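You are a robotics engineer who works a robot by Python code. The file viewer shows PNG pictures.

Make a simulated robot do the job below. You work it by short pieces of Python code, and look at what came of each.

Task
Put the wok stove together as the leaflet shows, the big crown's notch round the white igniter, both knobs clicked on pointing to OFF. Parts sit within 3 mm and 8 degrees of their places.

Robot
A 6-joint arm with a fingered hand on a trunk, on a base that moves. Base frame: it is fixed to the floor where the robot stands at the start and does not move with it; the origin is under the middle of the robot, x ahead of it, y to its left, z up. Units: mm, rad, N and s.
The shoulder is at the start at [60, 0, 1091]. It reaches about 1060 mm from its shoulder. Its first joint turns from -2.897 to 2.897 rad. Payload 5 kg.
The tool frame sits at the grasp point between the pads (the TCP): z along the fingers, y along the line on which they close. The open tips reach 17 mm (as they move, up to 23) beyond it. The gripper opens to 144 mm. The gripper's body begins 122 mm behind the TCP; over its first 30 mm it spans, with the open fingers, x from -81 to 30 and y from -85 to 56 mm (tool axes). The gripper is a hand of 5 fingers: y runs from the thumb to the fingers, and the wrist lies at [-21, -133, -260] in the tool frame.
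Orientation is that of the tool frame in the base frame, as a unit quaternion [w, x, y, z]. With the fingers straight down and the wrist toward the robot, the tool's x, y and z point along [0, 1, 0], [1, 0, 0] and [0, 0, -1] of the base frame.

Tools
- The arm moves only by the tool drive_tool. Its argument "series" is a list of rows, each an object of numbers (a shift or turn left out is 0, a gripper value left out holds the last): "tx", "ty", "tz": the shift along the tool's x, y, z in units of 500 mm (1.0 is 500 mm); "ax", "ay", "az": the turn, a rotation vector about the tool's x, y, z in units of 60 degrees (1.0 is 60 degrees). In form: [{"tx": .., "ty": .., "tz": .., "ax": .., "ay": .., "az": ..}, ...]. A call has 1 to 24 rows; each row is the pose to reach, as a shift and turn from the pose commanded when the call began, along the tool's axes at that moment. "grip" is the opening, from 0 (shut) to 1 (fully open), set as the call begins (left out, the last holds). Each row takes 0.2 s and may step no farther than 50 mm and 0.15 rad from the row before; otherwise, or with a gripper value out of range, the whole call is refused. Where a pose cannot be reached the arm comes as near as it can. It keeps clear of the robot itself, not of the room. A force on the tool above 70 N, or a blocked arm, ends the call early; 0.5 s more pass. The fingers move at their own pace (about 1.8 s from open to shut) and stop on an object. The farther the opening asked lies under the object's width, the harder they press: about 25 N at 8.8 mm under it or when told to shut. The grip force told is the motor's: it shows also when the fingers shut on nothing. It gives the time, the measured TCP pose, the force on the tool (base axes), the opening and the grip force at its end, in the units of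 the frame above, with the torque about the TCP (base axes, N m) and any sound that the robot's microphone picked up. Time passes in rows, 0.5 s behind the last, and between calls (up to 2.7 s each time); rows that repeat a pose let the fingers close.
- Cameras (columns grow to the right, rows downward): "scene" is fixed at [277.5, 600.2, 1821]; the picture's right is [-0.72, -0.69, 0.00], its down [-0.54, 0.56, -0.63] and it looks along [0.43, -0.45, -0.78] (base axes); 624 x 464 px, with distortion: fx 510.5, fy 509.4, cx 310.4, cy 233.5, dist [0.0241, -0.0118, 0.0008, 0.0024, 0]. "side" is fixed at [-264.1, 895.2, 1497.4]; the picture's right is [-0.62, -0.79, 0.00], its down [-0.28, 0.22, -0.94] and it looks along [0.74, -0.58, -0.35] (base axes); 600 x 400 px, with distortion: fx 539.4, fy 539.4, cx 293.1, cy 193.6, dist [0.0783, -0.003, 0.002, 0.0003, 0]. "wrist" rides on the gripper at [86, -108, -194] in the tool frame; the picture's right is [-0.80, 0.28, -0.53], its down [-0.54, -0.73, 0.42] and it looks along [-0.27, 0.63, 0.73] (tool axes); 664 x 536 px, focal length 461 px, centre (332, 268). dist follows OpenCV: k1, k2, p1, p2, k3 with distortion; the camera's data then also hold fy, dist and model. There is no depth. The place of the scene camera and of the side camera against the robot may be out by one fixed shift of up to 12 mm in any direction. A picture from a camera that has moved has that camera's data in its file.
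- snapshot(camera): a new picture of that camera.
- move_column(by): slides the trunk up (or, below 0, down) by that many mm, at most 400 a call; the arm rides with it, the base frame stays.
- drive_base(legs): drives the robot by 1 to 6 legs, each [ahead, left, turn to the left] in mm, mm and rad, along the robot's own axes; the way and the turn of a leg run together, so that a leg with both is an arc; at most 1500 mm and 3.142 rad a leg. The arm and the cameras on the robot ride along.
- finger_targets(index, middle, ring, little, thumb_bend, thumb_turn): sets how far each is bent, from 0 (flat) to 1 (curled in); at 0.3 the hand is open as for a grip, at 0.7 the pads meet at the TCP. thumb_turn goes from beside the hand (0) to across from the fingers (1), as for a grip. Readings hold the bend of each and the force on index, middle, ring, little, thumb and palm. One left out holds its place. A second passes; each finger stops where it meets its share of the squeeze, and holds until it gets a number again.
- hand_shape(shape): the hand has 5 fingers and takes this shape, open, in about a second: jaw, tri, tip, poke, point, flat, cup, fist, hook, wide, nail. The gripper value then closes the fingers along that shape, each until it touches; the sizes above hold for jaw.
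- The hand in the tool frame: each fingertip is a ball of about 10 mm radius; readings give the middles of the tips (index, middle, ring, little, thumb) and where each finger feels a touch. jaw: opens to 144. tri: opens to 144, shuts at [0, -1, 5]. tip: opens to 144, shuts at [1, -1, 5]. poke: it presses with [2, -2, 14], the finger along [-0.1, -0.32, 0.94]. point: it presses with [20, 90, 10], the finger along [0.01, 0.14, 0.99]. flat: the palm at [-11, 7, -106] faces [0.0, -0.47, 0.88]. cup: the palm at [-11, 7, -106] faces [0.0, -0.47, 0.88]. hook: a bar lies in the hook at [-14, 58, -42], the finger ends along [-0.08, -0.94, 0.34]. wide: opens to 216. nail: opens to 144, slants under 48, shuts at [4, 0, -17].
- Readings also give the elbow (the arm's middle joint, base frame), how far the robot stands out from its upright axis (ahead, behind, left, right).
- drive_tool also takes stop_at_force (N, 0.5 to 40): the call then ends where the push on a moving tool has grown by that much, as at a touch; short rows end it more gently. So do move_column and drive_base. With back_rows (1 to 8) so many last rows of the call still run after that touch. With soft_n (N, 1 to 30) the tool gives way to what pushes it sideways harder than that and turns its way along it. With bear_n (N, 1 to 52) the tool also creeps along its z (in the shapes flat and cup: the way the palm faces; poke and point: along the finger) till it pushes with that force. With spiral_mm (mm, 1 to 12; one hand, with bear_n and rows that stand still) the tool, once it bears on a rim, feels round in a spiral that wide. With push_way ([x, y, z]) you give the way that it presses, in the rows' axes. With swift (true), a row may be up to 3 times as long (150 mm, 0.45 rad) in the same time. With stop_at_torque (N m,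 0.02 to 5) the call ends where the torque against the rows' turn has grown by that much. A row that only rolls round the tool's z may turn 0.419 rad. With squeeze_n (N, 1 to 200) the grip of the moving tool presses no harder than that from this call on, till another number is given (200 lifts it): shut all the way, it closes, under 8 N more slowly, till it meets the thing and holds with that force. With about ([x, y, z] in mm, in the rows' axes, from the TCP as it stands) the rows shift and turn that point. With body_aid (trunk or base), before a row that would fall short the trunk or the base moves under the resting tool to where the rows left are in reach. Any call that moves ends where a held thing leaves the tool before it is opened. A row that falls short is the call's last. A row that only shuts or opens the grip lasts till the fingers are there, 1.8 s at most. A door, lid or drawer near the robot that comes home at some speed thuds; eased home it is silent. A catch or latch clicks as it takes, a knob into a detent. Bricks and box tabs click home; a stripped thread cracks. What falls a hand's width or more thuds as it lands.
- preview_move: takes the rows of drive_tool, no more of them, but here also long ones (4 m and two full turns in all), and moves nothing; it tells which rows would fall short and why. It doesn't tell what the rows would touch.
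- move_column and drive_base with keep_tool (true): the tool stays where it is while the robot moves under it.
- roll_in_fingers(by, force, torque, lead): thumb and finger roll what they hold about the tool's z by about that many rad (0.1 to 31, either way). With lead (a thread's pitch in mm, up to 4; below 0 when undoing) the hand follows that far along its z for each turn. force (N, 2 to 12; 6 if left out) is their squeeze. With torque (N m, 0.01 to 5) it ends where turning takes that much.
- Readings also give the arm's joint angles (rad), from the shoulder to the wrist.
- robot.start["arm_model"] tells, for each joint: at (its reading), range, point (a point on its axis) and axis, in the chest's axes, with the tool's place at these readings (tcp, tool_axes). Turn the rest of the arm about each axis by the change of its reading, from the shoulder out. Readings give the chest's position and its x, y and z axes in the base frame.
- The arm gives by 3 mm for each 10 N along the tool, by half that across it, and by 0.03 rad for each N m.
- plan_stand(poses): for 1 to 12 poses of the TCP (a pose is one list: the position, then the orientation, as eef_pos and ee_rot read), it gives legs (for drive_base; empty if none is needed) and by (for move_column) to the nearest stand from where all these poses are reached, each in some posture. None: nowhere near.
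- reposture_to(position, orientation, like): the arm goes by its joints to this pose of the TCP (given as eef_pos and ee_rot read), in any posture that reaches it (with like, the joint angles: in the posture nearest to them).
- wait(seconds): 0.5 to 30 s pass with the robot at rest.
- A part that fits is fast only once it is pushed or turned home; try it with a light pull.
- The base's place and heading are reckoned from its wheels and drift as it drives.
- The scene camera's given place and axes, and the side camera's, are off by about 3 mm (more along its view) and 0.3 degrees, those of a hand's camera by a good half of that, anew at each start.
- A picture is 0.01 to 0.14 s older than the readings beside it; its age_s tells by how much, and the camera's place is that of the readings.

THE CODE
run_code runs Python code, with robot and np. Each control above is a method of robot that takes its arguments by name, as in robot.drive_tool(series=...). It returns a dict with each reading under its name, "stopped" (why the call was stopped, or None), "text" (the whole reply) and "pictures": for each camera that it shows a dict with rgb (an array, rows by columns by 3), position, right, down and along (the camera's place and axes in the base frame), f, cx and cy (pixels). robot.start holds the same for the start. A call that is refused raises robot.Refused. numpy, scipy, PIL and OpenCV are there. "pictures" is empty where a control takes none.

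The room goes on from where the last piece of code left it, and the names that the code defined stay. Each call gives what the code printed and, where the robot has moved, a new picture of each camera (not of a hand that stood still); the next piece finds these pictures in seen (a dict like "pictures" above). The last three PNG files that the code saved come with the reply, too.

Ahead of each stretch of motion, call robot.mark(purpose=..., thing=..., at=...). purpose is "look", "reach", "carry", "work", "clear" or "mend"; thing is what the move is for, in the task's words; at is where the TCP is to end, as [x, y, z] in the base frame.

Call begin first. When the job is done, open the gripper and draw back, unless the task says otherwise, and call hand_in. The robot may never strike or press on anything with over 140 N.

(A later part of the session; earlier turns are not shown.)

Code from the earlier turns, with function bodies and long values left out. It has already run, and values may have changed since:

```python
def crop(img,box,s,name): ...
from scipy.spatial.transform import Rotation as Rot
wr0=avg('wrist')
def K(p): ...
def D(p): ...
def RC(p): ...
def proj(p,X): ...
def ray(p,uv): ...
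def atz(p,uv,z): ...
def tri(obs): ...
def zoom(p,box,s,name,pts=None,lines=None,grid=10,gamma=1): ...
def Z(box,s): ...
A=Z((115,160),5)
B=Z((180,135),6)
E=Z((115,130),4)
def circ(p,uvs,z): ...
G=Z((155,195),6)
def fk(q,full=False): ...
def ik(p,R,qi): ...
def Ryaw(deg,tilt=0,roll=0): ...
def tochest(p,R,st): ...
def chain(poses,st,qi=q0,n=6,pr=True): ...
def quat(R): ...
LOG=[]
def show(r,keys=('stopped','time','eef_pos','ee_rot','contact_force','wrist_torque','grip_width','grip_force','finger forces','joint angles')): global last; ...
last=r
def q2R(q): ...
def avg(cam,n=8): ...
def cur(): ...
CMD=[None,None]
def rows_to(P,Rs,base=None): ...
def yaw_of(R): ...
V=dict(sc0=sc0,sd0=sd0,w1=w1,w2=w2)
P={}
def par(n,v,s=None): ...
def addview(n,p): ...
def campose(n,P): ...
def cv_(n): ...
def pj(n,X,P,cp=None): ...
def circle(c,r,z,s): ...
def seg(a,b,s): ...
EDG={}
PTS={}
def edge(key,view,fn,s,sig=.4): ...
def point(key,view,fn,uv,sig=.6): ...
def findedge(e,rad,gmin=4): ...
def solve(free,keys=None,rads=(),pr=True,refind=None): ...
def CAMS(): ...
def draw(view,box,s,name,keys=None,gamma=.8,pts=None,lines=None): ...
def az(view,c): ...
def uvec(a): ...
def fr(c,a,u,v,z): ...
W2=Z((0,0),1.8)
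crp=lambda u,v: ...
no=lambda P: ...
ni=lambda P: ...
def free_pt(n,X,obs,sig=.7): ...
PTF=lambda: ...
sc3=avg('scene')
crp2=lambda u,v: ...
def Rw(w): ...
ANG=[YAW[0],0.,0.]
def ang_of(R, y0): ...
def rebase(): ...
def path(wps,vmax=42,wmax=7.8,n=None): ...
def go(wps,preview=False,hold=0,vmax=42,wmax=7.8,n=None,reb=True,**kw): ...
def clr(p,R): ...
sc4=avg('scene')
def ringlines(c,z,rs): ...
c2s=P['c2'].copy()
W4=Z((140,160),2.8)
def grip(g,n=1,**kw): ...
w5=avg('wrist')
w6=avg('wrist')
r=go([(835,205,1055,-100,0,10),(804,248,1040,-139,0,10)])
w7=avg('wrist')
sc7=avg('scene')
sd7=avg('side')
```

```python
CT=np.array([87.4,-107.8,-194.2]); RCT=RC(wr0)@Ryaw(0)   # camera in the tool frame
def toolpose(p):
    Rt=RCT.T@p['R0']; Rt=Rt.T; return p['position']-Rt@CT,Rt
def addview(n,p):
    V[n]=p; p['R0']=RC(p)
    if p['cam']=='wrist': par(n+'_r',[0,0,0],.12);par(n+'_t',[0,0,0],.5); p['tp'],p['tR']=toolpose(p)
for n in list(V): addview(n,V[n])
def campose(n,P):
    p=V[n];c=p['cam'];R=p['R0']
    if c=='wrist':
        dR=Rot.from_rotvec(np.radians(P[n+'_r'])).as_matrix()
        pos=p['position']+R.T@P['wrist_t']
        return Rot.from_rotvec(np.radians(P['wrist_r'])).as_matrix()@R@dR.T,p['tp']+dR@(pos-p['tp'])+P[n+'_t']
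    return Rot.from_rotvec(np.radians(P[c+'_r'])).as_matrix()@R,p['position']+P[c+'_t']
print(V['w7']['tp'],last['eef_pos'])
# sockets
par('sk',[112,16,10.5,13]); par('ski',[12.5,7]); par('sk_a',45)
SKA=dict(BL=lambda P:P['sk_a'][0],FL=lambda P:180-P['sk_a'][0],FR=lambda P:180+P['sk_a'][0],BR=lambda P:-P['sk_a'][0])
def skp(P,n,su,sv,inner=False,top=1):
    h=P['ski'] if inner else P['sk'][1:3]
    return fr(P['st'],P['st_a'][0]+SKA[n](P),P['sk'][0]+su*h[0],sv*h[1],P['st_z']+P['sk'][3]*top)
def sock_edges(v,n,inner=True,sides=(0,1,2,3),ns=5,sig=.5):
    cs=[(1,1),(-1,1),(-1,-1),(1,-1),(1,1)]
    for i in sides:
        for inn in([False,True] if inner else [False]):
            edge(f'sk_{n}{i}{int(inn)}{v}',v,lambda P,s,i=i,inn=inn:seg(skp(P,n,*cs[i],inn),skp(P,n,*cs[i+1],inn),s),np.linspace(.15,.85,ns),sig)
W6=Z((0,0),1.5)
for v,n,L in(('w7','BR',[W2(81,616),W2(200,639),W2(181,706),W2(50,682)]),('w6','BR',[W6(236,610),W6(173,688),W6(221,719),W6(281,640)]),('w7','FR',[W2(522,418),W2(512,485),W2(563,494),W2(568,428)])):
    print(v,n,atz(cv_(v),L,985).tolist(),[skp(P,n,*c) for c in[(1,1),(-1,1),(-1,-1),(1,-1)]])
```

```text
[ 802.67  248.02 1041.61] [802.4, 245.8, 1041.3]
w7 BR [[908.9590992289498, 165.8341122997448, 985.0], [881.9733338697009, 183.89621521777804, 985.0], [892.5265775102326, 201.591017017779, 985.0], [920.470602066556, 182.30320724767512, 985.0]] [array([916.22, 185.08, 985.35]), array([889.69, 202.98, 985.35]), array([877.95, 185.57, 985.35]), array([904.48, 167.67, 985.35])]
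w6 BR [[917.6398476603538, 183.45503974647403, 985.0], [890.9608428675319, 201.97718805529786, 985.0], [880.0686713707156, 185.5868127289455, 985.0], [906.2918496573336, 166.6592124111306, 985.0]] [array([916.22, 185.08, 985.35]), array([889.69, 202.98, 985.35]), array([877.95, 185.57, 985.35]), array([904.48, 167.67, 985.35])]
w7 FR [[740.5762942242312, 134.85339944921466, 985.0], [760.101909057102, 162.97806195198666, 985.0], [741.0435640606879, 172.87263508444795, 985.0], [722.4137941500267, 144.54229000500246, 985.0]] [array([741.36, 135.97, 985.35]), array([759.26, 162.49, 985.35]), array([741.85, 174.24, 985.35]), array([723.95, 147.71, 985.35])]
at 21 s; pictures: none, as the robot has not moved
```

```python
def avg(cam,n=6):
    ps=[]
    if cam=='wrist':
        pv=None
        for i in range(25):
            p=robot.snapshot(camera=cam)['pictures'][cam]; k=np.r_[p['position'],np.array(p['along'])*1000]
            if pv is not None and np.abs(k-pv).max()<1e-6: break
            pv=k
    ps=[robot.snapshot(camera=cam)['pictures'][cam] for i in range(n)]
    p=dict(ps[-1]); a=np.array([q['rgb'].astype(float) for q in ps])
    for k in('position','right','down','along'): p[k]=np.mean([q[k] for q in ps],0)
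    p['rgb']=np.clip(a.mean(0)+.5,0,255).astype(np.uint8); p['cam']=cam; p['nskip']=i if cam=='wrist' else 0
    return p
for n in V:
    if n[0]=='w': print(n,V[n]['tp'],ang_of(V[n]['tR'],0))
print([l['eef_pos'] for l in LOG])
for i in range(3):
    p=robot.snapshot(camera='wrist')['pictures']['wrist']; p['R0']=RC(p); print(toolpose(p)[0],ang_of(toolpose(p)[1],-139))
def look(tag,cams=('wrist','scene','side')):
    global NOW
    for c in cams:
        n=dict(wrist='w',scene='sc',side='sd')[c]+str(tag); addview(n,avg(c))
        if c=='wrist': NOW=(V[n]['tp'],V[n]['tR'],len(LOG)); print(n,V[n]['tp'],np.round(ang_of(V[n]['tR'],ANG[0]),2),V[n]['nskip'])
look(7)
```

```text
w1 [ 719.26 -191.29 1163.22] [np.float64(-0.0845252091576584), np.float64(-0.024965545434852583), np.float64(0.08020192690864282)]
w2 [1014.25   52.85 1039.24] [np.float64(22.12631278553887), np.float64(0.34027890926655685), np.float64(-0.11260566622886123)]
w3 [1099.06   75.63  932.81] [np.float64(22.273287030801605), np.float64(0.02869858816389598), np.float64(0.02639268541541446)]
w4 [1032.81  113.24  929.64] [np.float64(37.75895610359268), np.float64(-0.7286339935305837), np.float64(9.892591625943172)]
w5 [1033.17  114.08  930.05] [np.float64(37.81592275219497), np.float64(-0.9618573194891084), np.float64(9.931758017984992)]
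w6 [ 914.78  111.64 1056.  ] [np.float64(-25.02084178788322), np.float64(-0.14047232001760593), np.float64(9.819840108718584)]
w7 [ 802.67  248.02 1041.61] [np.float64(-138.65276451430267), np.float64(-0.33638751346855666), np.float64(9.665777123352532)]
[[1015.5, 54.1, 1039.4], [1097.9, 75.2, 934.5], [1030.5, 113.4, 930.9], [1030.7, 113.4, 930.6], [916.1, 113.9, 1054.7], [802.4, 245.8, 1041.3]]
[ 802.67  248.02 1041.61] [np.float64(-138.65276421932762), np.float64(-0.33638780158429193), np.float64(9.665784683310031)]
[ 802.67  248.02 1041.61] [np.float64(-138.65276421932762), np.float64(-0.33638780158429193), np.float64(9.665784683310031)]
[ 802.67  248.02 1041.61] [np.float64(-138.65276421932762), np.float64(-0.33638780158429193), np.float64(9.665784683310031)]
w7 [ 802.67  248.02 1041.61] [-138.65   -0.34    9.67] 1
at 21 s; pictures: none, as the robot has not moved
```

```python
r=robot.wait(seconds=0.5); show(r)
look(7)
print(ang_of(q2R(r['ee_rot']),-139))
for l,n in zip(LOG,['w2','w3','w4','w5','w6','w7','w7']):
    Rt=q2R(l['ee_rot']); print(n,Rt.T@(V[n]['position']-l['eef_pos']),np.degrees(Rot.from_matrix(Rt.T@V[n]['tR']).as_rotvec()))
```

```text
stopped: None | time: 21.3 | eef_pos: [802.9, 246.1, 1041.6] | ee_rot: [0.036, 0.908, -0.41, 0.076] | contact_force: [-0.2, 0.9, -4.2] | wrist_torque: [0.0, 0.03, -0.01] | grip_width: 121.2 | grip_force: 24.8 | finger forces: [10.2, 9.7, 0.0, 0.0, 19.6, 0.1] | joint angles: [-0.543, 0.546, 0.0, 1.307, -1.203, 2.45, 2.065]
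    ['mean force: [-0.07, 0.47, -3.99]', 'touch: [[12.1, 56.5, 5.4], [-10.7, 56.7, 5.7], -, -, [1.9, -61.1, 3.1]]']
w7 [ 803.12  248.36 1041.86] [-138.62   -0.29    9.62] 1
[np.float64(-138.58734059661987), np.float64(-0.17767313179255542), np.float64(9.648137975901173)]
w2 [  86.86 -109.38 -193.98] [-0.01 -0.02  0.05]
w3 [  86.67 -107.71 -192.17] [-0.23  0.06 -0.26]
w4 [  85.67 -106.39 -193.03] [-0.08 -0.01 -0.01]
w5 [  86.43 -105.5  -193.71] [-0.07  0.04  0.11]
w6 [  85.02 -108.07 -195.92] [ 0.01 -0.01 -0.04]
w7 [  86.05 -109.84 -195.12] [0.03 0.03 0.05]
w7 [  86.06 -109.8  -194.46] [-0.12 -0.02  0.03]
at 21 s; pictures: scene, wrist, side
```

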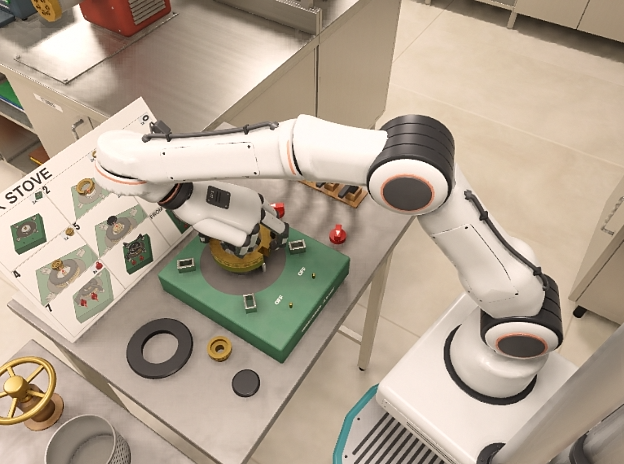

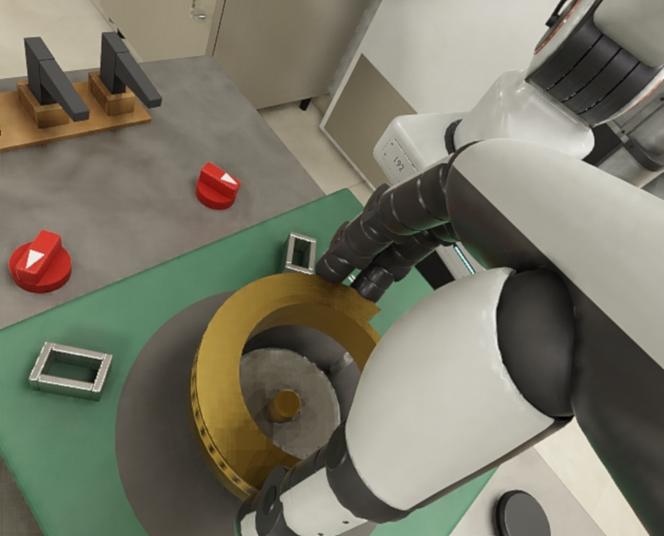

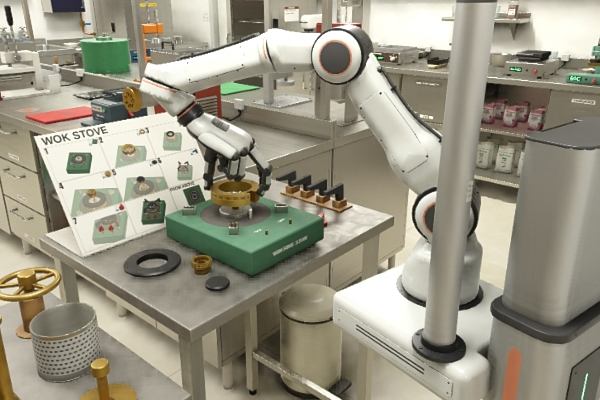

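```python
CT=np.array([86.,-108,-194])
def addview(n,p):
    V[n]=p; p['R0']=RC(p)
    if p['cam']=='wrist':
        par(n+'_r',[0,0,0],.1);par(n+'_t',[0,0,0],1.1); p['tp'],p['tR']=toolpose(p)
        p.setdefault('eef',np.array(last['eef_pos']))
for n,e in zip(['w1','w2','w3','w4','w5','w6','w7'],[[719.0,-191.3,1163.2]]+[l['eef_pos'] for l in LOG[:5]]+[LOG[6]['eef_pos']]): V[n]['eef']=np.array(e)
for n in list(V): addview(n,V[n])
for k in list(EDG):
    if k.startswith('st_hubb'): del EDG[k]
for v,ns in(('w7',['BR','FR']),('w6',['BR'])):
    for n in ns: sock_edges(v,n)
for v in('sc0',):
    for n in SKA: sock_edges(v,n,ns=3,sig=.6)
edge('st_dishw7','w7',lambda P,s:circle(P['st'],P['dish'][0],P['st_z'],s),np.arange(-100,15,5))
edge('st_dishw6','w6',lambda P,s:circle(P['st'],P['dish'][0],P['st_z'],s),np.arange(-60,20,5))
solve(['w7_t','w7_r','w6_t','w6_r'],keys=['st_dishw'],rads=(6,3),pr=False)
solve(['w7_t','w7_r','w6_t','w6_r','sk'],keys=['st_dishw']+[k for k in EDG if k.startswith('sk_') and k[6]=='0' and k[7]=='w'],rads=(4,2.5))
draw('w7',(0,200,400,536),2.8,'a.png');draw('w6',(0,370,220,536),4,'b.png')
zoom(V['w7'],(220,320,380,470),7,'c.png',gamma=.55)
```

```text
sk [111.21  14.39  10.02  15.48] +- [0.11 0.06 0.07 0.41]
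{'sk_BR20w7': 1.17, 'sk_FR00w7': 0.77, 'sk_FR20w7': 2.8}
at 21 s; pictures: a.png, b.png, c.png
```

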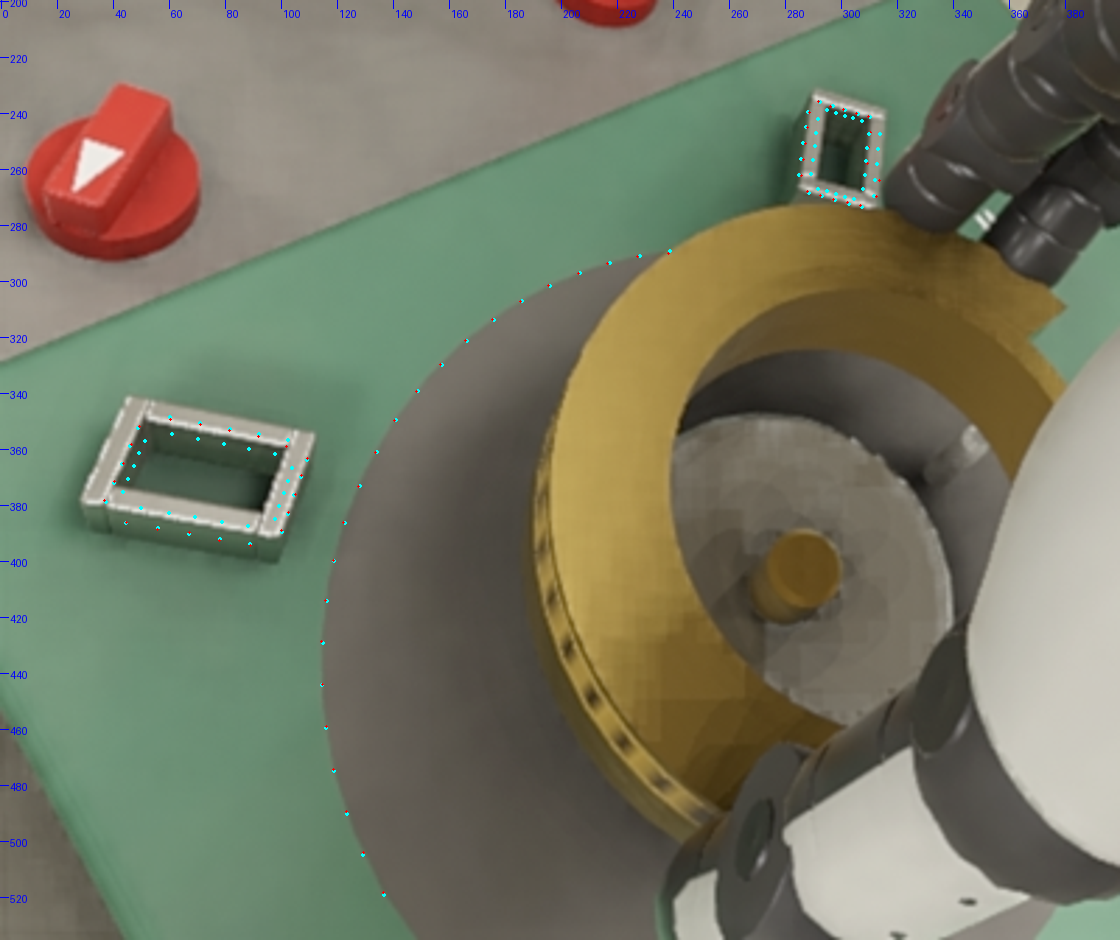

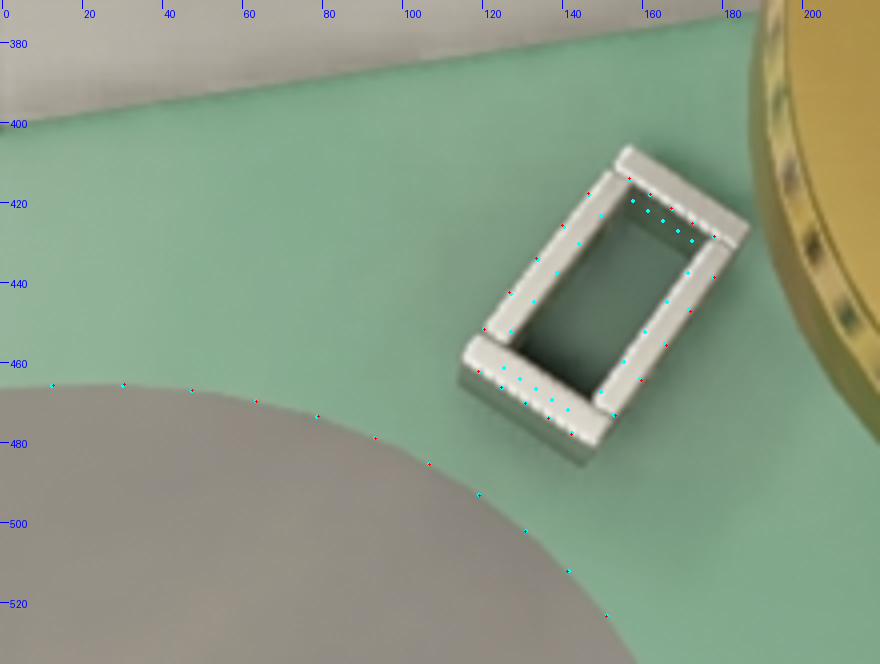

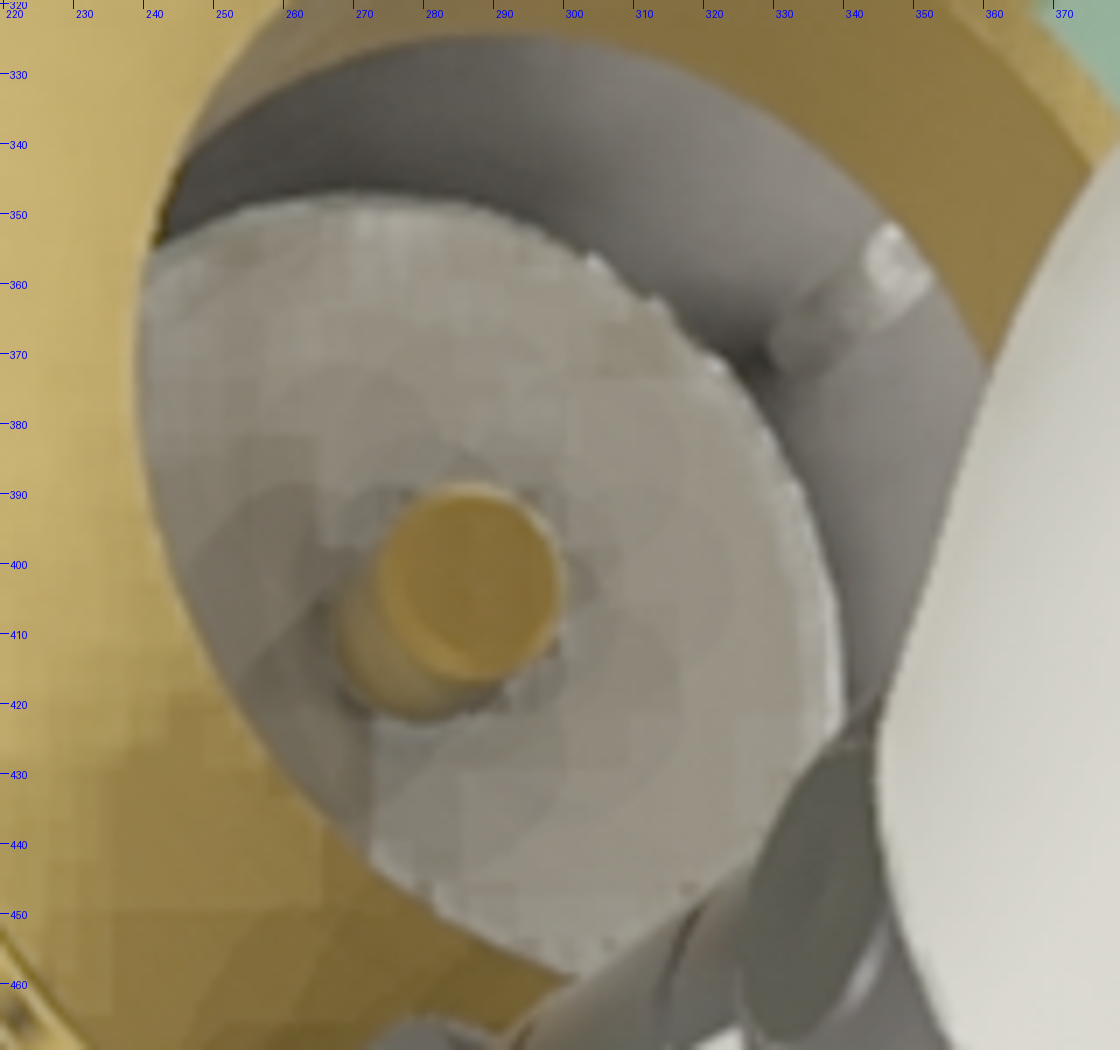

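```python
def drop(*pre):
    for d in(EDG,PTS):
        for k in list(d):
            if any(k.startswith(x) for x in pre): del d[k]
drop('sk_')
for v in('w6','w7'): P[v+'_t'][:]=0;P[v+'_r'][:]=0
par('sk',[112,16.5,10.5,14]); par('ski',[12.5,6.5])
CS=[(1,1),(-1,1),(-1,-1),(1,-1)]
def sock_pts(v,n,uvs,inner=False,top=1,sig=.6):
    pr=pj(v,np.array([skp(P,n,*c,inner,top) for c in CS]),P)
    uvs=np.array(uvs); 
    if len(uvs)==4: pr=pr-pr.mean(0)+uvs.mean(0)
    for uv in uvs:
        c=CS[np.argmin(np.linalg.norm(pr-uv,axis=1))]
        point(f'sk_{n}{c}{int(inner)}{top}{v}',v,lambda P,c=c:skp(P,n,*c,inner,top),uv,sig)
a7=Z((0,200),2.8); b6=Z((0,370),4); c7=Z((220,320),7)
sock_pts('w7','BR',[a7(126,397),a7(316,434),a7(282,538),a7(81,499)])
sock_pts('w7','BR',[a7(143,418),a7(292,447),a7(261,517),a7(111,487)],True)
sock_pts('w7','BR',[a7(85,527),a7(277,562)],top=0,sig=1)
sock_pts('w7','FR',[a7(815,90),a7(799,190),a7(878,209),a7(887,110)])
sock_pts('w6','BR',[b6(628,144),b6(461,358),b6(596,447),b6(751,226)])
sock_pts('w6','BR',[b6(632,182),b6(512,343),b6(594,399),b6(714,236)],True)
sock_pts('w6','BR',[b6(458,381),b6(583,467)],top=0,sig=1)
for n,L in dict(BR=[(452,76),(504,68),(521,134),(460,143)],FR=[(802,283),(893,267),(906,313),(808,329)],FL=[(529,596),(593,589),(609,674),(540,684)],BL=[(133,392),(228,380),(238,418),(136,432)]).items():
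    sock_pts('sc0',n,[G(*q) for q in L],sig=.5)
for n,L in dict(FR=[(797,232),(857,230)],FL=[(570,332),(617,331)]).items(): pass
drop('pt_jet','pt_ign','pt_sp'); [P.pop(k) for k in('pt_jet','pt_ign','pt_sp1','pt_sp2')]
par('jet',[27,8]); par('ign',[-56,0,26]); par('spn',[-148,40,13])
jetp=lambda P:fr(P['st'],0,0,0,P['st_z']+P['jet'][0]); ignp=lambda P,t=1:fr(P['st'],P['st_a'][0],*P['ign'][:2],P['st_z']+P['ign'][2]*t)
spp=lambda P,sg,t=1:fr(P['st'],P['st_a'][0],P['spn'][0],sg*P['spn'][1],P['st_z']+P['spn'][2]*t)
for v,uv in dict(sd0=A(602,213),sc0=B(372,693),w7=c7(470,582)).items(): point('st_jet'+v,v,jetp,uv)
for v,uv in dict(sd0=A(678,247),sc0=E(595,539),w7=c7(902,260)).items(): point('st_ign'+v,v,ignp,uv)
point('st_ignbw7','w7',lambda P:ignp(P,0),c7(803,343),1.5)
for v,uv in dict(sd0=A(877,295),sc0=E(795,578)).items(): point('st_spR'+v,v,lambda P:spp(P,-1),uv)
for v,uv in dict(sd0=A(758,349),sc0=E(704,696)).items(): point('st_spL'+v,v,lambda P:spp(P,1),uv)
point('pt_pl1w7','w7',lambda P:P['pt_pl1'],W2(269,214)+[1,0],1.)
STP=['st','st_z','st_a','dish','hub','sk','ski','sk_a','jet','ign','spn']
ALL=lambda:CAMS()+PTF()+['cr','cr_a','crD','notch','tz','c2','c2_a']+STP
EDG['st_dishw7'].pop('ok');EDG['st_dishw6'].pop('ok')
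solve(ALL(),pr=False)
edge('st_hubw7','w7',lambda P,s:circle(P['st'],P['hub'][0],P['st_z']+P['hub'][1],s),np.arange(150,270,8),.6)
solve(ALL(),rads=(2.5,1.5),refind=['st_'])
for n in V:
    if n[0]=='w': print(n,'cam err',P[n+'_t'],P[n+'_r'],'eef err',V[n]['tp']+P[n+'_t']-V[n]['eef'])
```

```text
code11:69: RuntimeWarning: invalid value encountered in sqrt
  sd=np.sqrt(np.diag(np.linalg.pinv(r.jac.T@r.jac)))
wrist_r [-0.05 -0.12 -0.03] +- [0.1  0.09 0.12]
wrist_t [ 1.37 -1.94  2.64] +- [0.99 1.08 1.37]
scene_r [ 0.02 -0.15  0.13] +- [0.13 0.16 0.15]
scene_t [ 5.33  0.54 -0.65] +- [3.12 3.22 3.55]
side_r [ 0.28  0.14 -0.01] +- [0.12 0.17 0.17]
side_t [ 2.14 -0.85 -2.73] +- [4.83 4.35 3.89]
pt_lf [1010.21  167.27  905.29] +- [1.45 1.14 2.98]
pt_pl1 [765.17 -67.4  906.63] +- [1.01 1.12 2.4 ]
pt_pl2 [ 775.93 -125.52  906.43] +- [1.36 1.3  3.02]
pt_tc [1245.61  -62.09  900.72] +- [4.92 2.05 4.09]
pt_pl3 [990.75 -25.81 906.95] +- [1.84 1.15 2.75]
pt_cap [627.49 407.43 913.39] +- [2.31 1.78 3.41]
pt_ring [799.31 475.13 915.9 ] +- [2.83 1.69 3.62]
cr [1103.67   77.39] +- [1.06 0.89]
cr_a [-46.56] +- [0.45]
crD [59.81 40.54 26.71] +- [0.19 0.13 0.16]
notch [ 7.96 45.75] +- [0.17 0.29]
tz [903.33] +- [2.1]
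c2 [1033.86  116.13] +- [0.86 0.77]
c2_a [8.15] +- [0.27]
st [806.   247.95] +- [0.74 0.71]
st_z [972.05] +- [2.07]
st_a [10.47] +- [0.16]
dish [87.87] +- [0.31]
hub [39.42 10.55] +- [0.32 0.48]
sk [113.25  16.28  10.07  17.48] +- [0.41 0.11 0.1  0.36]
ski [12.28  6.71] +- [0.12 0.12]
sk_a [44.94] +- [0.07]
jet [2.60e+01 1.11e+08] +- [0.77  nan]
ign [-54.33  -0.14  22.59] +- [0.61 0.37 0.89]
spn [-146.89   40.16   11.77] +- [0.98 0.76 1.07]
{'c2_outw3': 0.54, 'sk_BR(-1, 1)01w7': 0.98, 'sk_BR(1, 1)01w7': 0.78, 'sk_BR(-1, -1)11w7': 1.34, 'sk_BR(1, 1)00w7': 1.62, 'sk_BR(-1, 1)11w6': 1.14, 'sk_BL(-1, 1)01sc0': 0.81, 'sk_BL(1, 1)01sc0': 1.05}
w1 cam err [-0.1  -0.26  0.51] [-0.   -0.01  0.01] eef err [0.36 1.15 0.74]
w2 cam err [0.97 0.29 0.04] [0.02 0.01 0.  ] eef err [-0.62  0.42  0.07]
w3 cam err [ 0.41 -0.83  0.51] [-0.04  0.02  0.01] eef err [ 1.23  0.97 -0.98]
w4 cam err [-0.68  0.77 -0.49] [-0.05  0.03  0.  ] eef err [ 0.96  1.78 -1.31]
w5 cam err [ 0. -0. -0.] [ 0. -0.  0.] eef err [ 1.8   1.87 -0.11]
w6 cam err [-0.12  0.38 -0.24] [-0.   -0.02 -0.05] eef err [-0.69 -0.75  1.49]
w7 cam err [-0.57 -0.34 -0.29] [-0.04  0.02  0.  ] eef err [0.38 0.78 0.4 ]
at 21 s; pictures: none, as the robot has not moved
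```

```python
par('jet',[26]); 
def HR(h): return Rot.from_rotvec(np.radians([h[3],h[4],0])).as_matrix()@Rot.from_euler('z',h[5],degrees=True).as_matrix()
def hp(h,X): return np.atleast_2d(X)@HR(h).T+h[:3]
def hc(h,r,z,s): return hp(h,circle([0,0],r,z,np.asarray(s,float)-h[5]))   # s: world azimuth
tp,tR=V['w7']['tp'],V['w7']['tR']
par('h',[*(tp+tR@[-1,-1.5,0]),0,0,191],[20,20,20,5,5,30])
Ro=lambda P:P['crD'][0];Ri=lambda P:P['crD'][1];Hh=lambda P:P['crD'][2]
edge('h_inw7','w7',lambda P,s:hc(P['h'],Ri(P),0,s),np.arange(190,385,7))
edge('h_outw7','w7',lambda P,s:hc(P['h'],Ro(P),0,s),np.arange(240,325,6))
edge('h_botiw7','w7',lambda P,s:hc(P['h'],Ri(P),-Hh(P),s),np.arange(185,275,7))
edge('h_botw7','w7',lambda P,s:hc(P['h'],Ro(P),-Hh(P),s),np.arange(340,385,7),.6)
point('h_n1','w7',lambda P:hp(P['h'],[no(P),P['notch'][0],0])[0],a7(1066,305),.6)
point('h_n2','w7',lambda P:hp(P['h'],[ni(P),P['notch'][0],0])[0],a7(1027,341),.6)
solve(['h'],keys=['h_'],rads=(6,3,1.5))
draw('w7',(170,250,400,520),4,'a.png',keys=['h_','st_'])
h=P['h']; LL=[hc(h,Ro(P),0,np.arange(0,361,5)),hc(h,Ro(P),-Hh(P),np.arange(0,361,5)),hc(h,Ri(P),0,np.arange(0,361,5)),hp(h,[[no(P),8,0],[no(P),8,-26.7],[no(P),-8,-26.7],[no(P),-8,0]])]
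zoom(cv_('sc7'),(195,215,295,290),10,'b.png',lines=LL,gamma=.7);zoom(cv_('sd7'),(195,165,275,230),12,'c.png',lines=LL,gamma=.7)
```

```text
h [ 804.12  248.19 1042.66    0.57   -0.64  192.34] +- [0.13 0.13 0.33 0.18 0.13 0.3 ]
{'h_n2': 1.21}
at 21 s; pictures: a.png, b.png, c.png
```

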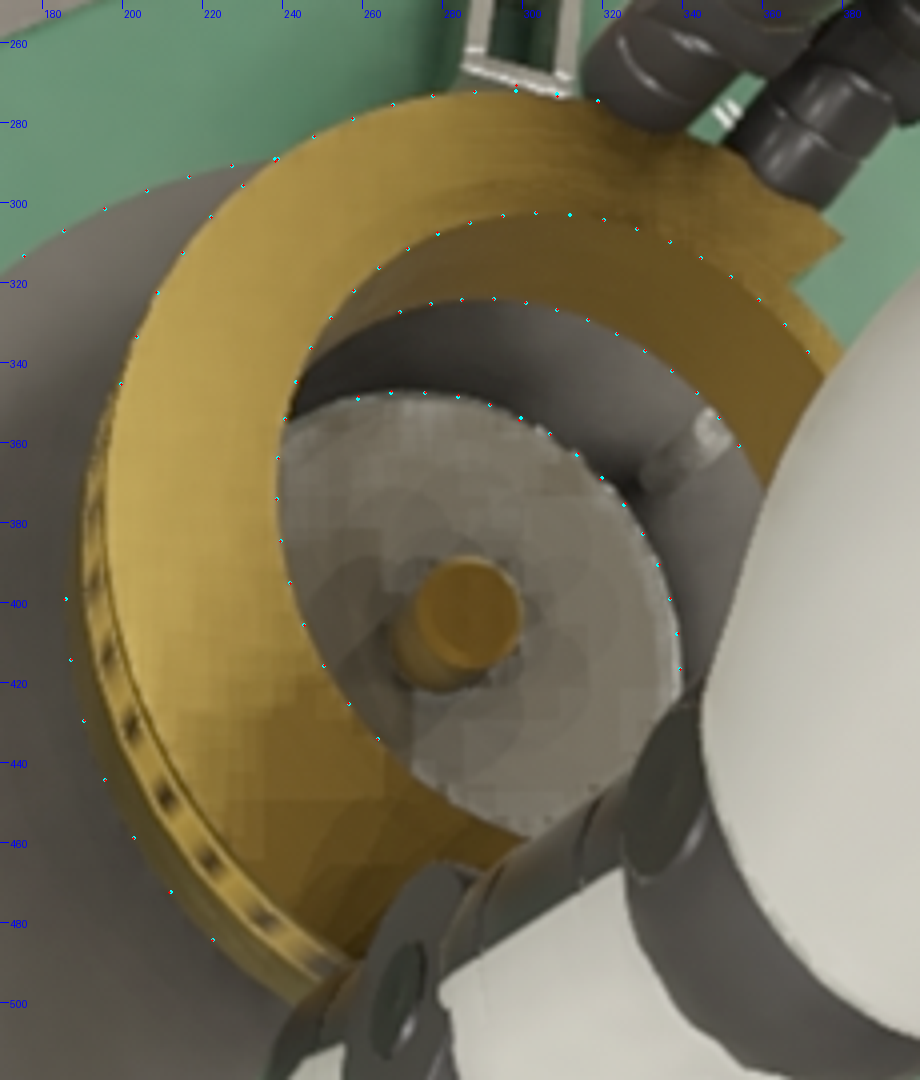

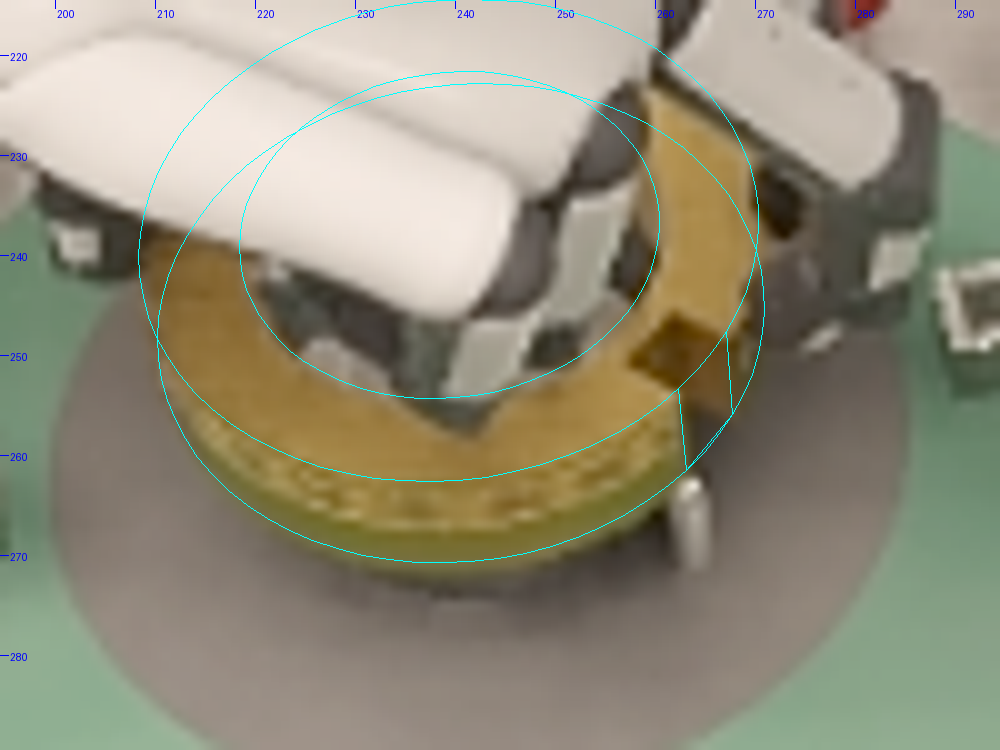

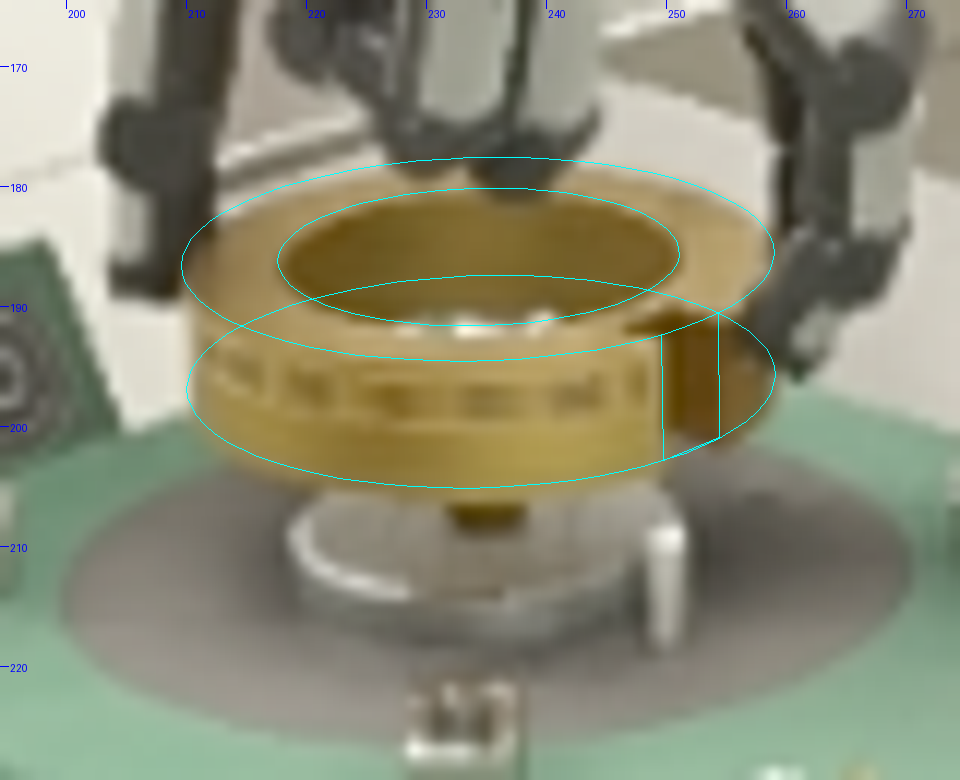

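```python
a=az('sc7',P['h']); b=az('sd7',P['h'])
edge('h_botsc7','sc7',lambda P,s:hc(P['h'],Ro(P),-Hh(P),s),a+np.arange(-70,31,8),.4)
edge('h_outsc7','sc7',lambda P,s:hc(P['h'],Ro(P),0,s),a+np.arange(-85,-55,8),.5)
edge('h_insd7','sd7',lambda P,s:hc(P['h'],Ri(P),0,s),b+np.r_[15:160:10,225:345:10],.4)
edge('h_botsd7','sd7',lambda P,s:hc(P['h'],Ro(P),-Hh(P),s),b+np.arange(-70,31,8),.5)
edge('h_outsd7','sd7',lambda P,s:hc(P['h'],Ro(P),0,s),b+np.r_[100:160:10,205:250:10],.5)
for v in('sc7','sd7'):
    edge('st_dish'+v,v,lambda P,s:circle(P['st'],P['dish'][0],P['st_z'],s),az(v,P['st'])+np.r_[-100:-10:8,15:100:8])
solve(ALL()+['h'],rads=(2,1.5),refind=['h_','st_dishs'])
print('shift',P['st']-P['h'][:2],'bottom above deck',P['h'][2]-Hh(P)-P['st_z'],'turn',P['st_a']+180-P['h'][5])
tpc=V['w7']['tp']+P['w7_t']; print('in tool',V['w7']['tR'].T@(P['h'][:3]-tpc),V['w7']['tR'].T@HR(P['h'])[:,2])
draw('sc7',(195,215,295,290),10,'b.png',gamma=.7);draw('sd7',(195,165,275,230),12,'c.png',gamma=.7)
```

```text
wrist_r [-0.04 -0.08 -0.06] +- [0.1  0.09 0.11]
wrist_t [ 1.7  -1.84  2.85] +- [0.97 1.07 1.36]
scene_r [ 0.03 -0.16  0.14] +- [0.12 0.15 0.15]
scene_t [ 6.75 -0.09 -1.77] +- [2.95 2.93 3.33]
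side_r [ 0.37  0.14 -0.04] +- [0.1  0.16 0.14]
side_t [ 5.24 -2.91 -1.68] +- [4.52 4.14 3.35]
pt_lf [1010.48  167.22  905.08] +- [1.44 1.14 2.97]
pt_pl1 [765.17 -67.47 906.6 ] +- [1.   1.11 2.38]
pt_pl2 [ 776.12 -125.63  906.02] +- [1.34 1.29 2.96]
pt_tc [1246.32  -62.37  899.98] +- [4.89 2.04 4.06]
pt_pl3 [991.21 -25.95 906.4 ] +- [1.82 1.14 2.73]
pt_cap [627.82 407.25 914.48] +- [2.27 1.76 3.32]
pt_ring [799.19 474.78 916.95] +- [2.79 1.67 3.53]
cr [1104.13   77.24] +- [1.02 0.88]
cr_a [-46.6] +- [0.45]
crD [59.9  40.59 26.85] +- [0.19 0.13 0.14]
notch [ 7.93 45.74] +- [0.17 0.27]
tz [902.79] +- [2.08]
c2 [1034.32  115.95] +- [0.82 0.76]
c2_a [8.15] +- [0.27]
st [806.03 248.04] +- [0.74 0.7 ]
st_z [972.64] +- [2.03]
st_a [10.47] +- [0.16]
dish [87.64] +- [0.28]
hub [39.3  10.46] +- [0.3  0.46]
sk [112.94  16.24  10.05  17.42] +- [0.37 0.11 0.1  0.35]
ski [12.25  6.69] +- [0.12 0.12]
sk_a [44.96] +- [0.07]
jet [25.9] +- [0.77]
ign [-54.11  -0.16  22.48] +- [0.6  0.36 0.88]
spn [-146.53   40.06   11.8 ] +- [0.96 0.76 1.05]
h [ 803.44  248.07 1041.62    0.37   -0.56  192.28] +- [0.75 0.72 1.95 0.18 0.17 0.38]
{'c2_outw3': 0.54, 'c2_n1': 0.95, 'sk_BR(-1, 1)01w7': 1.01, 'sk_BR(1, 1)01w7': 0.8, 'sk_BR(-1, -1)11w7': 1.36, 'sk_BR(1, 1)00w7': 1.62, 'sk_BR(-1, 1)11w6': 1.16, 'sk_BL(-1, 1)01sc0': 0.81, 'sk_BL(1, 1)01sc0': 1.06, 'h_n2': 1.13}
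shift [ 2.59 -0.03] bottom above deck [42.13] turn [-1.81]
in tool [-0.76 -1.09  0.07] [ 0.17  0.02 -0.99]
at 21 s; pictures: b.png, c.png
```

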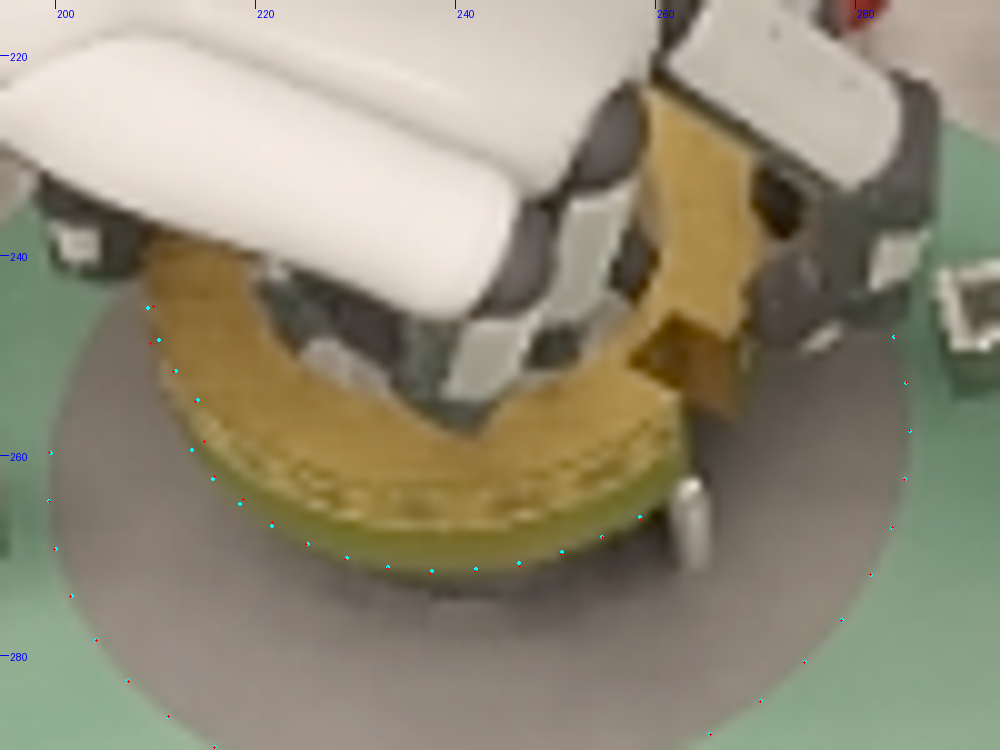

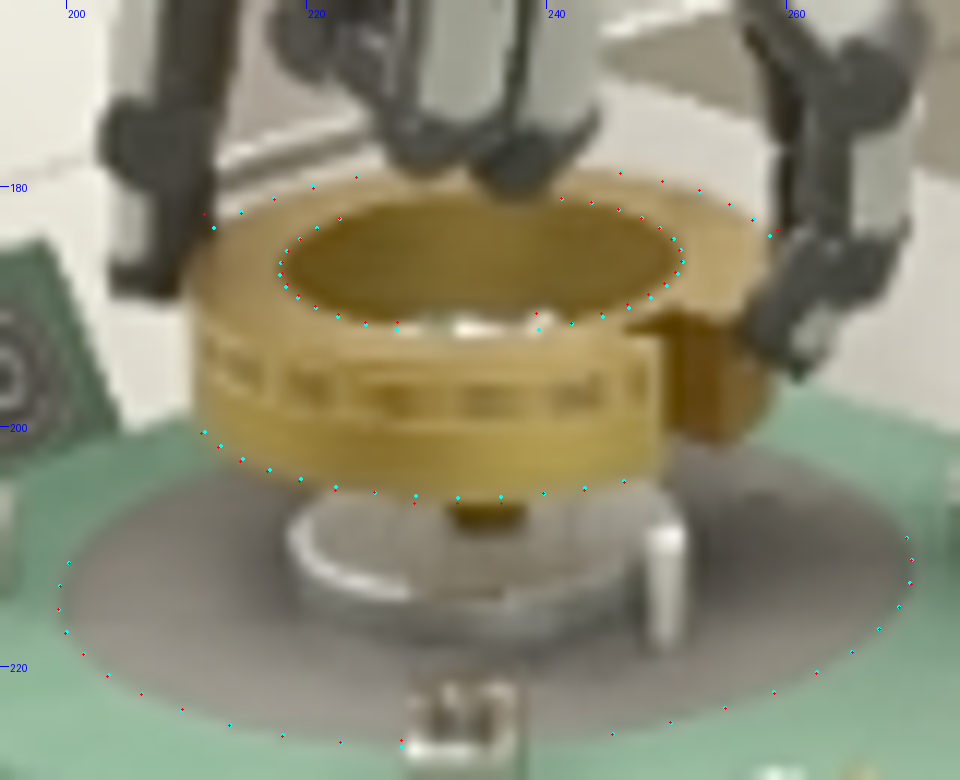

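```python
def rel(wps,**kw):
    # waypoints as base-frame offsets (dx,dy,dz,dyaw,dtilt,droll) from where the tool is
    rebase(); b=np.r_[CMD[0],ANG]
    return go([b+np.r_[w,[0]*(6-len(w))] for w in wps],reb=False,**kw)
r=rel([(2.5,0,-16,-1.8),(2.5,0,-46,-1.8)],vmax=6,stop_at_force=6)
look(8)
zoom(cv_('sd8'),(195,165,275,230),12,'c.png',gamma=.7)
```

```text
stopped: stopped in row 10: the force on the tool changed by as much as was asked; the commanded pose now lies on the row's line, as far along as the tool got | time: 24.0 | eef_pos: [807.1, 246.0, 1000.2] | ee_rot: [0.04, 0.902, -0.423, 0.074] | contact_force: [0.0, -0.6, -1.2] | wrist_torque: [-0.1, 0.15, 0.0] | grip_width: 121.1 | grip_force: 24.9 | finger forces: [10.0, 10.6, 0.0, 0.1, 19.8, 0.0] | joint angles: [-0.536, 0.599, 0.0, 1.332, -1.101, 2.332, 2.189]
    ['touch: [[12.4, 57.5, 5.5], [-10.8, 56.9, 6.1], -, -, [1.0, -61.2, 3.5]]', "joints allow a turn about the tool's z of: [0.873, -2.618]", "stopped in row 10: the force on the tool changed by as much as was asked; the commanded pose now lies on the row's line, as far along as the tool got"]
w8 [ 806.95  247.51 1001.17] [-140.17   -0.54    9.72] 1
at 24 s; pictures: scene, wrist, side, c.png
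```

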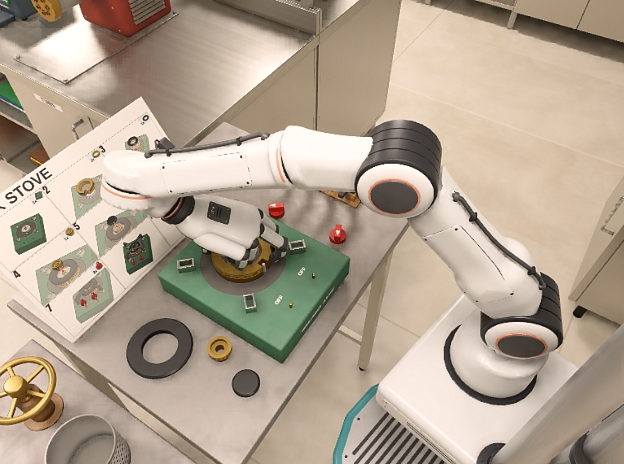

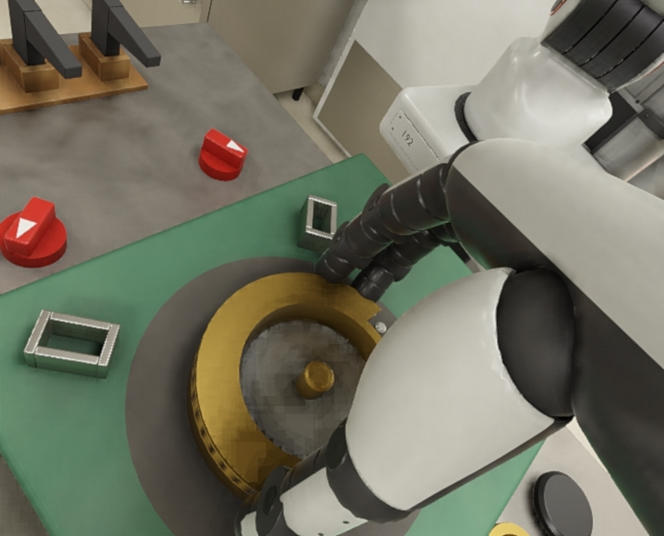

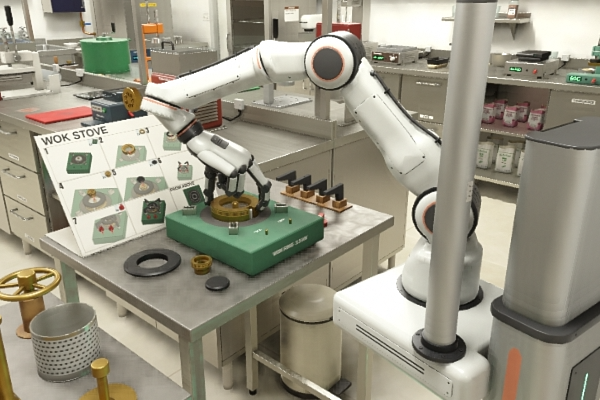

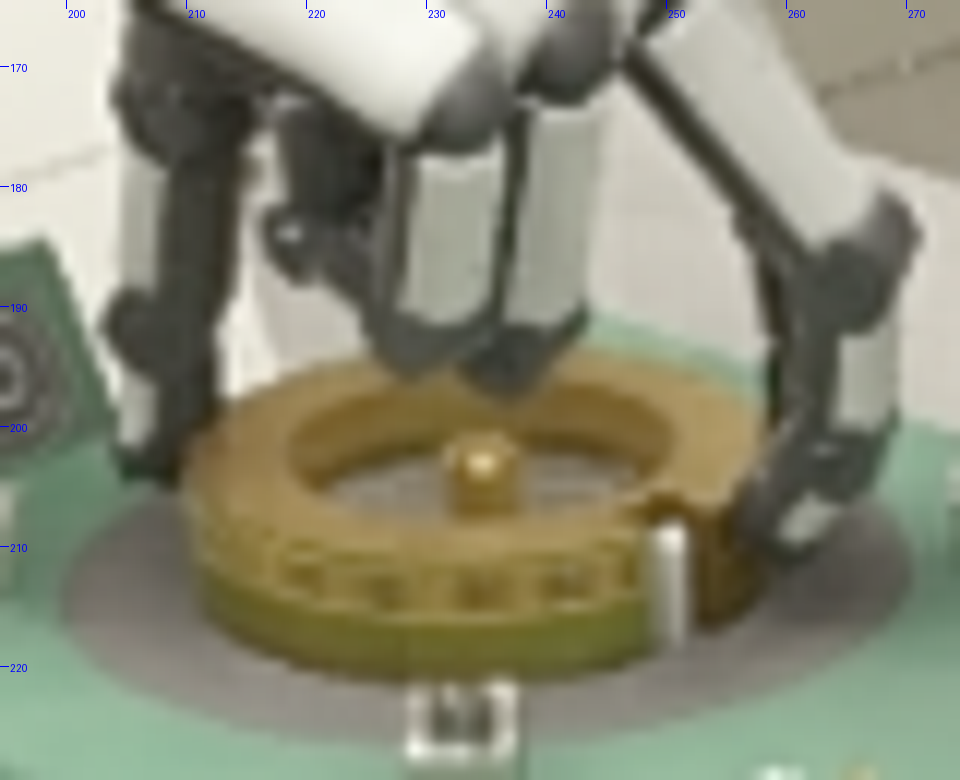

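```python
drop('h_','pt_cap','pt_ring'); P.pop('pt_cap');P.pop('pt_ring')
par('rg',[799.2,474.8]);par('rgD',[62.5,35,12,6.5],[5,5,4,3])   # outer r, inner r, top height, rim bottom height
par('sm',[708.5,399.5]);par('smD',[22.8,17,27,18],[3,3,5,3])    # outer r, recess r, height, foot r
par('cp',[627.8,407.3]);par('cpD',[26,11,5],[3,4,3])
for v in('sc0','sd0'):
    a=az(v,P['rg'])
    edge('rg_in'+v,v,lambda P,s:circle(P['rg'],P['rgD'][1],P['tz']+P['rgD'][2],s),np.arange(0,360,10))
    edge('rg_boti'+v,v,lambda P,s:circle(P['rg'],P['rgD'][1],P['tz'],s),a+180+np.arange(-50,51,10))
    edge('rg_far'+v,v,lambda P,s:circle(P['rg'],P['rgD'][0],P['tz']+P['rgD'][2]-1.5,s),a+180+np.arange(-75,76,8))
    edge('rg_near'+v,v,lambda P,s:circle(P['rg'],P['rgD'][0],P['tz']+P['rgD'][3],s),a+np.arange(-75,76,8))
    a=az(v,P['sm'])
    edge('sm_far'+v,v,lambda P,s:circle(P['sm'],P['smD'][0],P['tz']+P['smD'][2],s),a+180+np.arange(-90,91,15))
    edge('sm_in'+v,v,lambda P,s:circle(P['sm'],P['smD'][1],P['tz']+P['smD'][2],s),a+180+np.arange(-70,71,20))
    if v=='sd0': edge('sm_foot'+v,v,lambda P,s:circle(P['sm'],P['smD'][3],P['tz'],s),a+np.arange(-75,76,15))
    a=az(v,P['cp'])
    edge('cp_far'+v,v,lambda P,s:circle(P['cp'],P['cpD'][0],P['tz']+P['cpD'][1]-1.5,s),a+180+np.arange(-75,76,15))
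    edge('cp_near'+v,v,lambda P,s:circle(P['cp'],P['cpD'][0],P['tz']+P['cpD'][2],s),a+np.arange(-75,76,15))
solve(['rg','rgD','sm','smD','cp','cpD'],keys=['rg_','sm_','cp_'],rads=(2.5,1.5,1))
draw('sc0',(120,310,270,405),8,'a.png',gamma=.7);draw('sd0',(118,240,238,298),10,'b.png',gamma=.7)
zoom(V['w8'],(470,455,610,536),7,'c.png',gamma=.6)
```

```text
rg [801.06 474.25] +- [0.17 0.12]
rgD [62.38 34.75 13.17  5.58] +- [0.16 0.11 0.22 0.32]
sm [707.2  400.58] +- [0.5  0.31]
smD [16.75 16.78 33.29 15.75] +- [0.33 0.42 0.44 0.5 ]
cp [627.45 407.78] +- [0.3  0.23]
cpD [25.56 13.73  6.03] +- [0.22 0.52 0.49]
{'sm_farsd0': 0.71, 'sm_insd0': 0.67}
at 24 s; pictures: a.png, b.png, c.png
```

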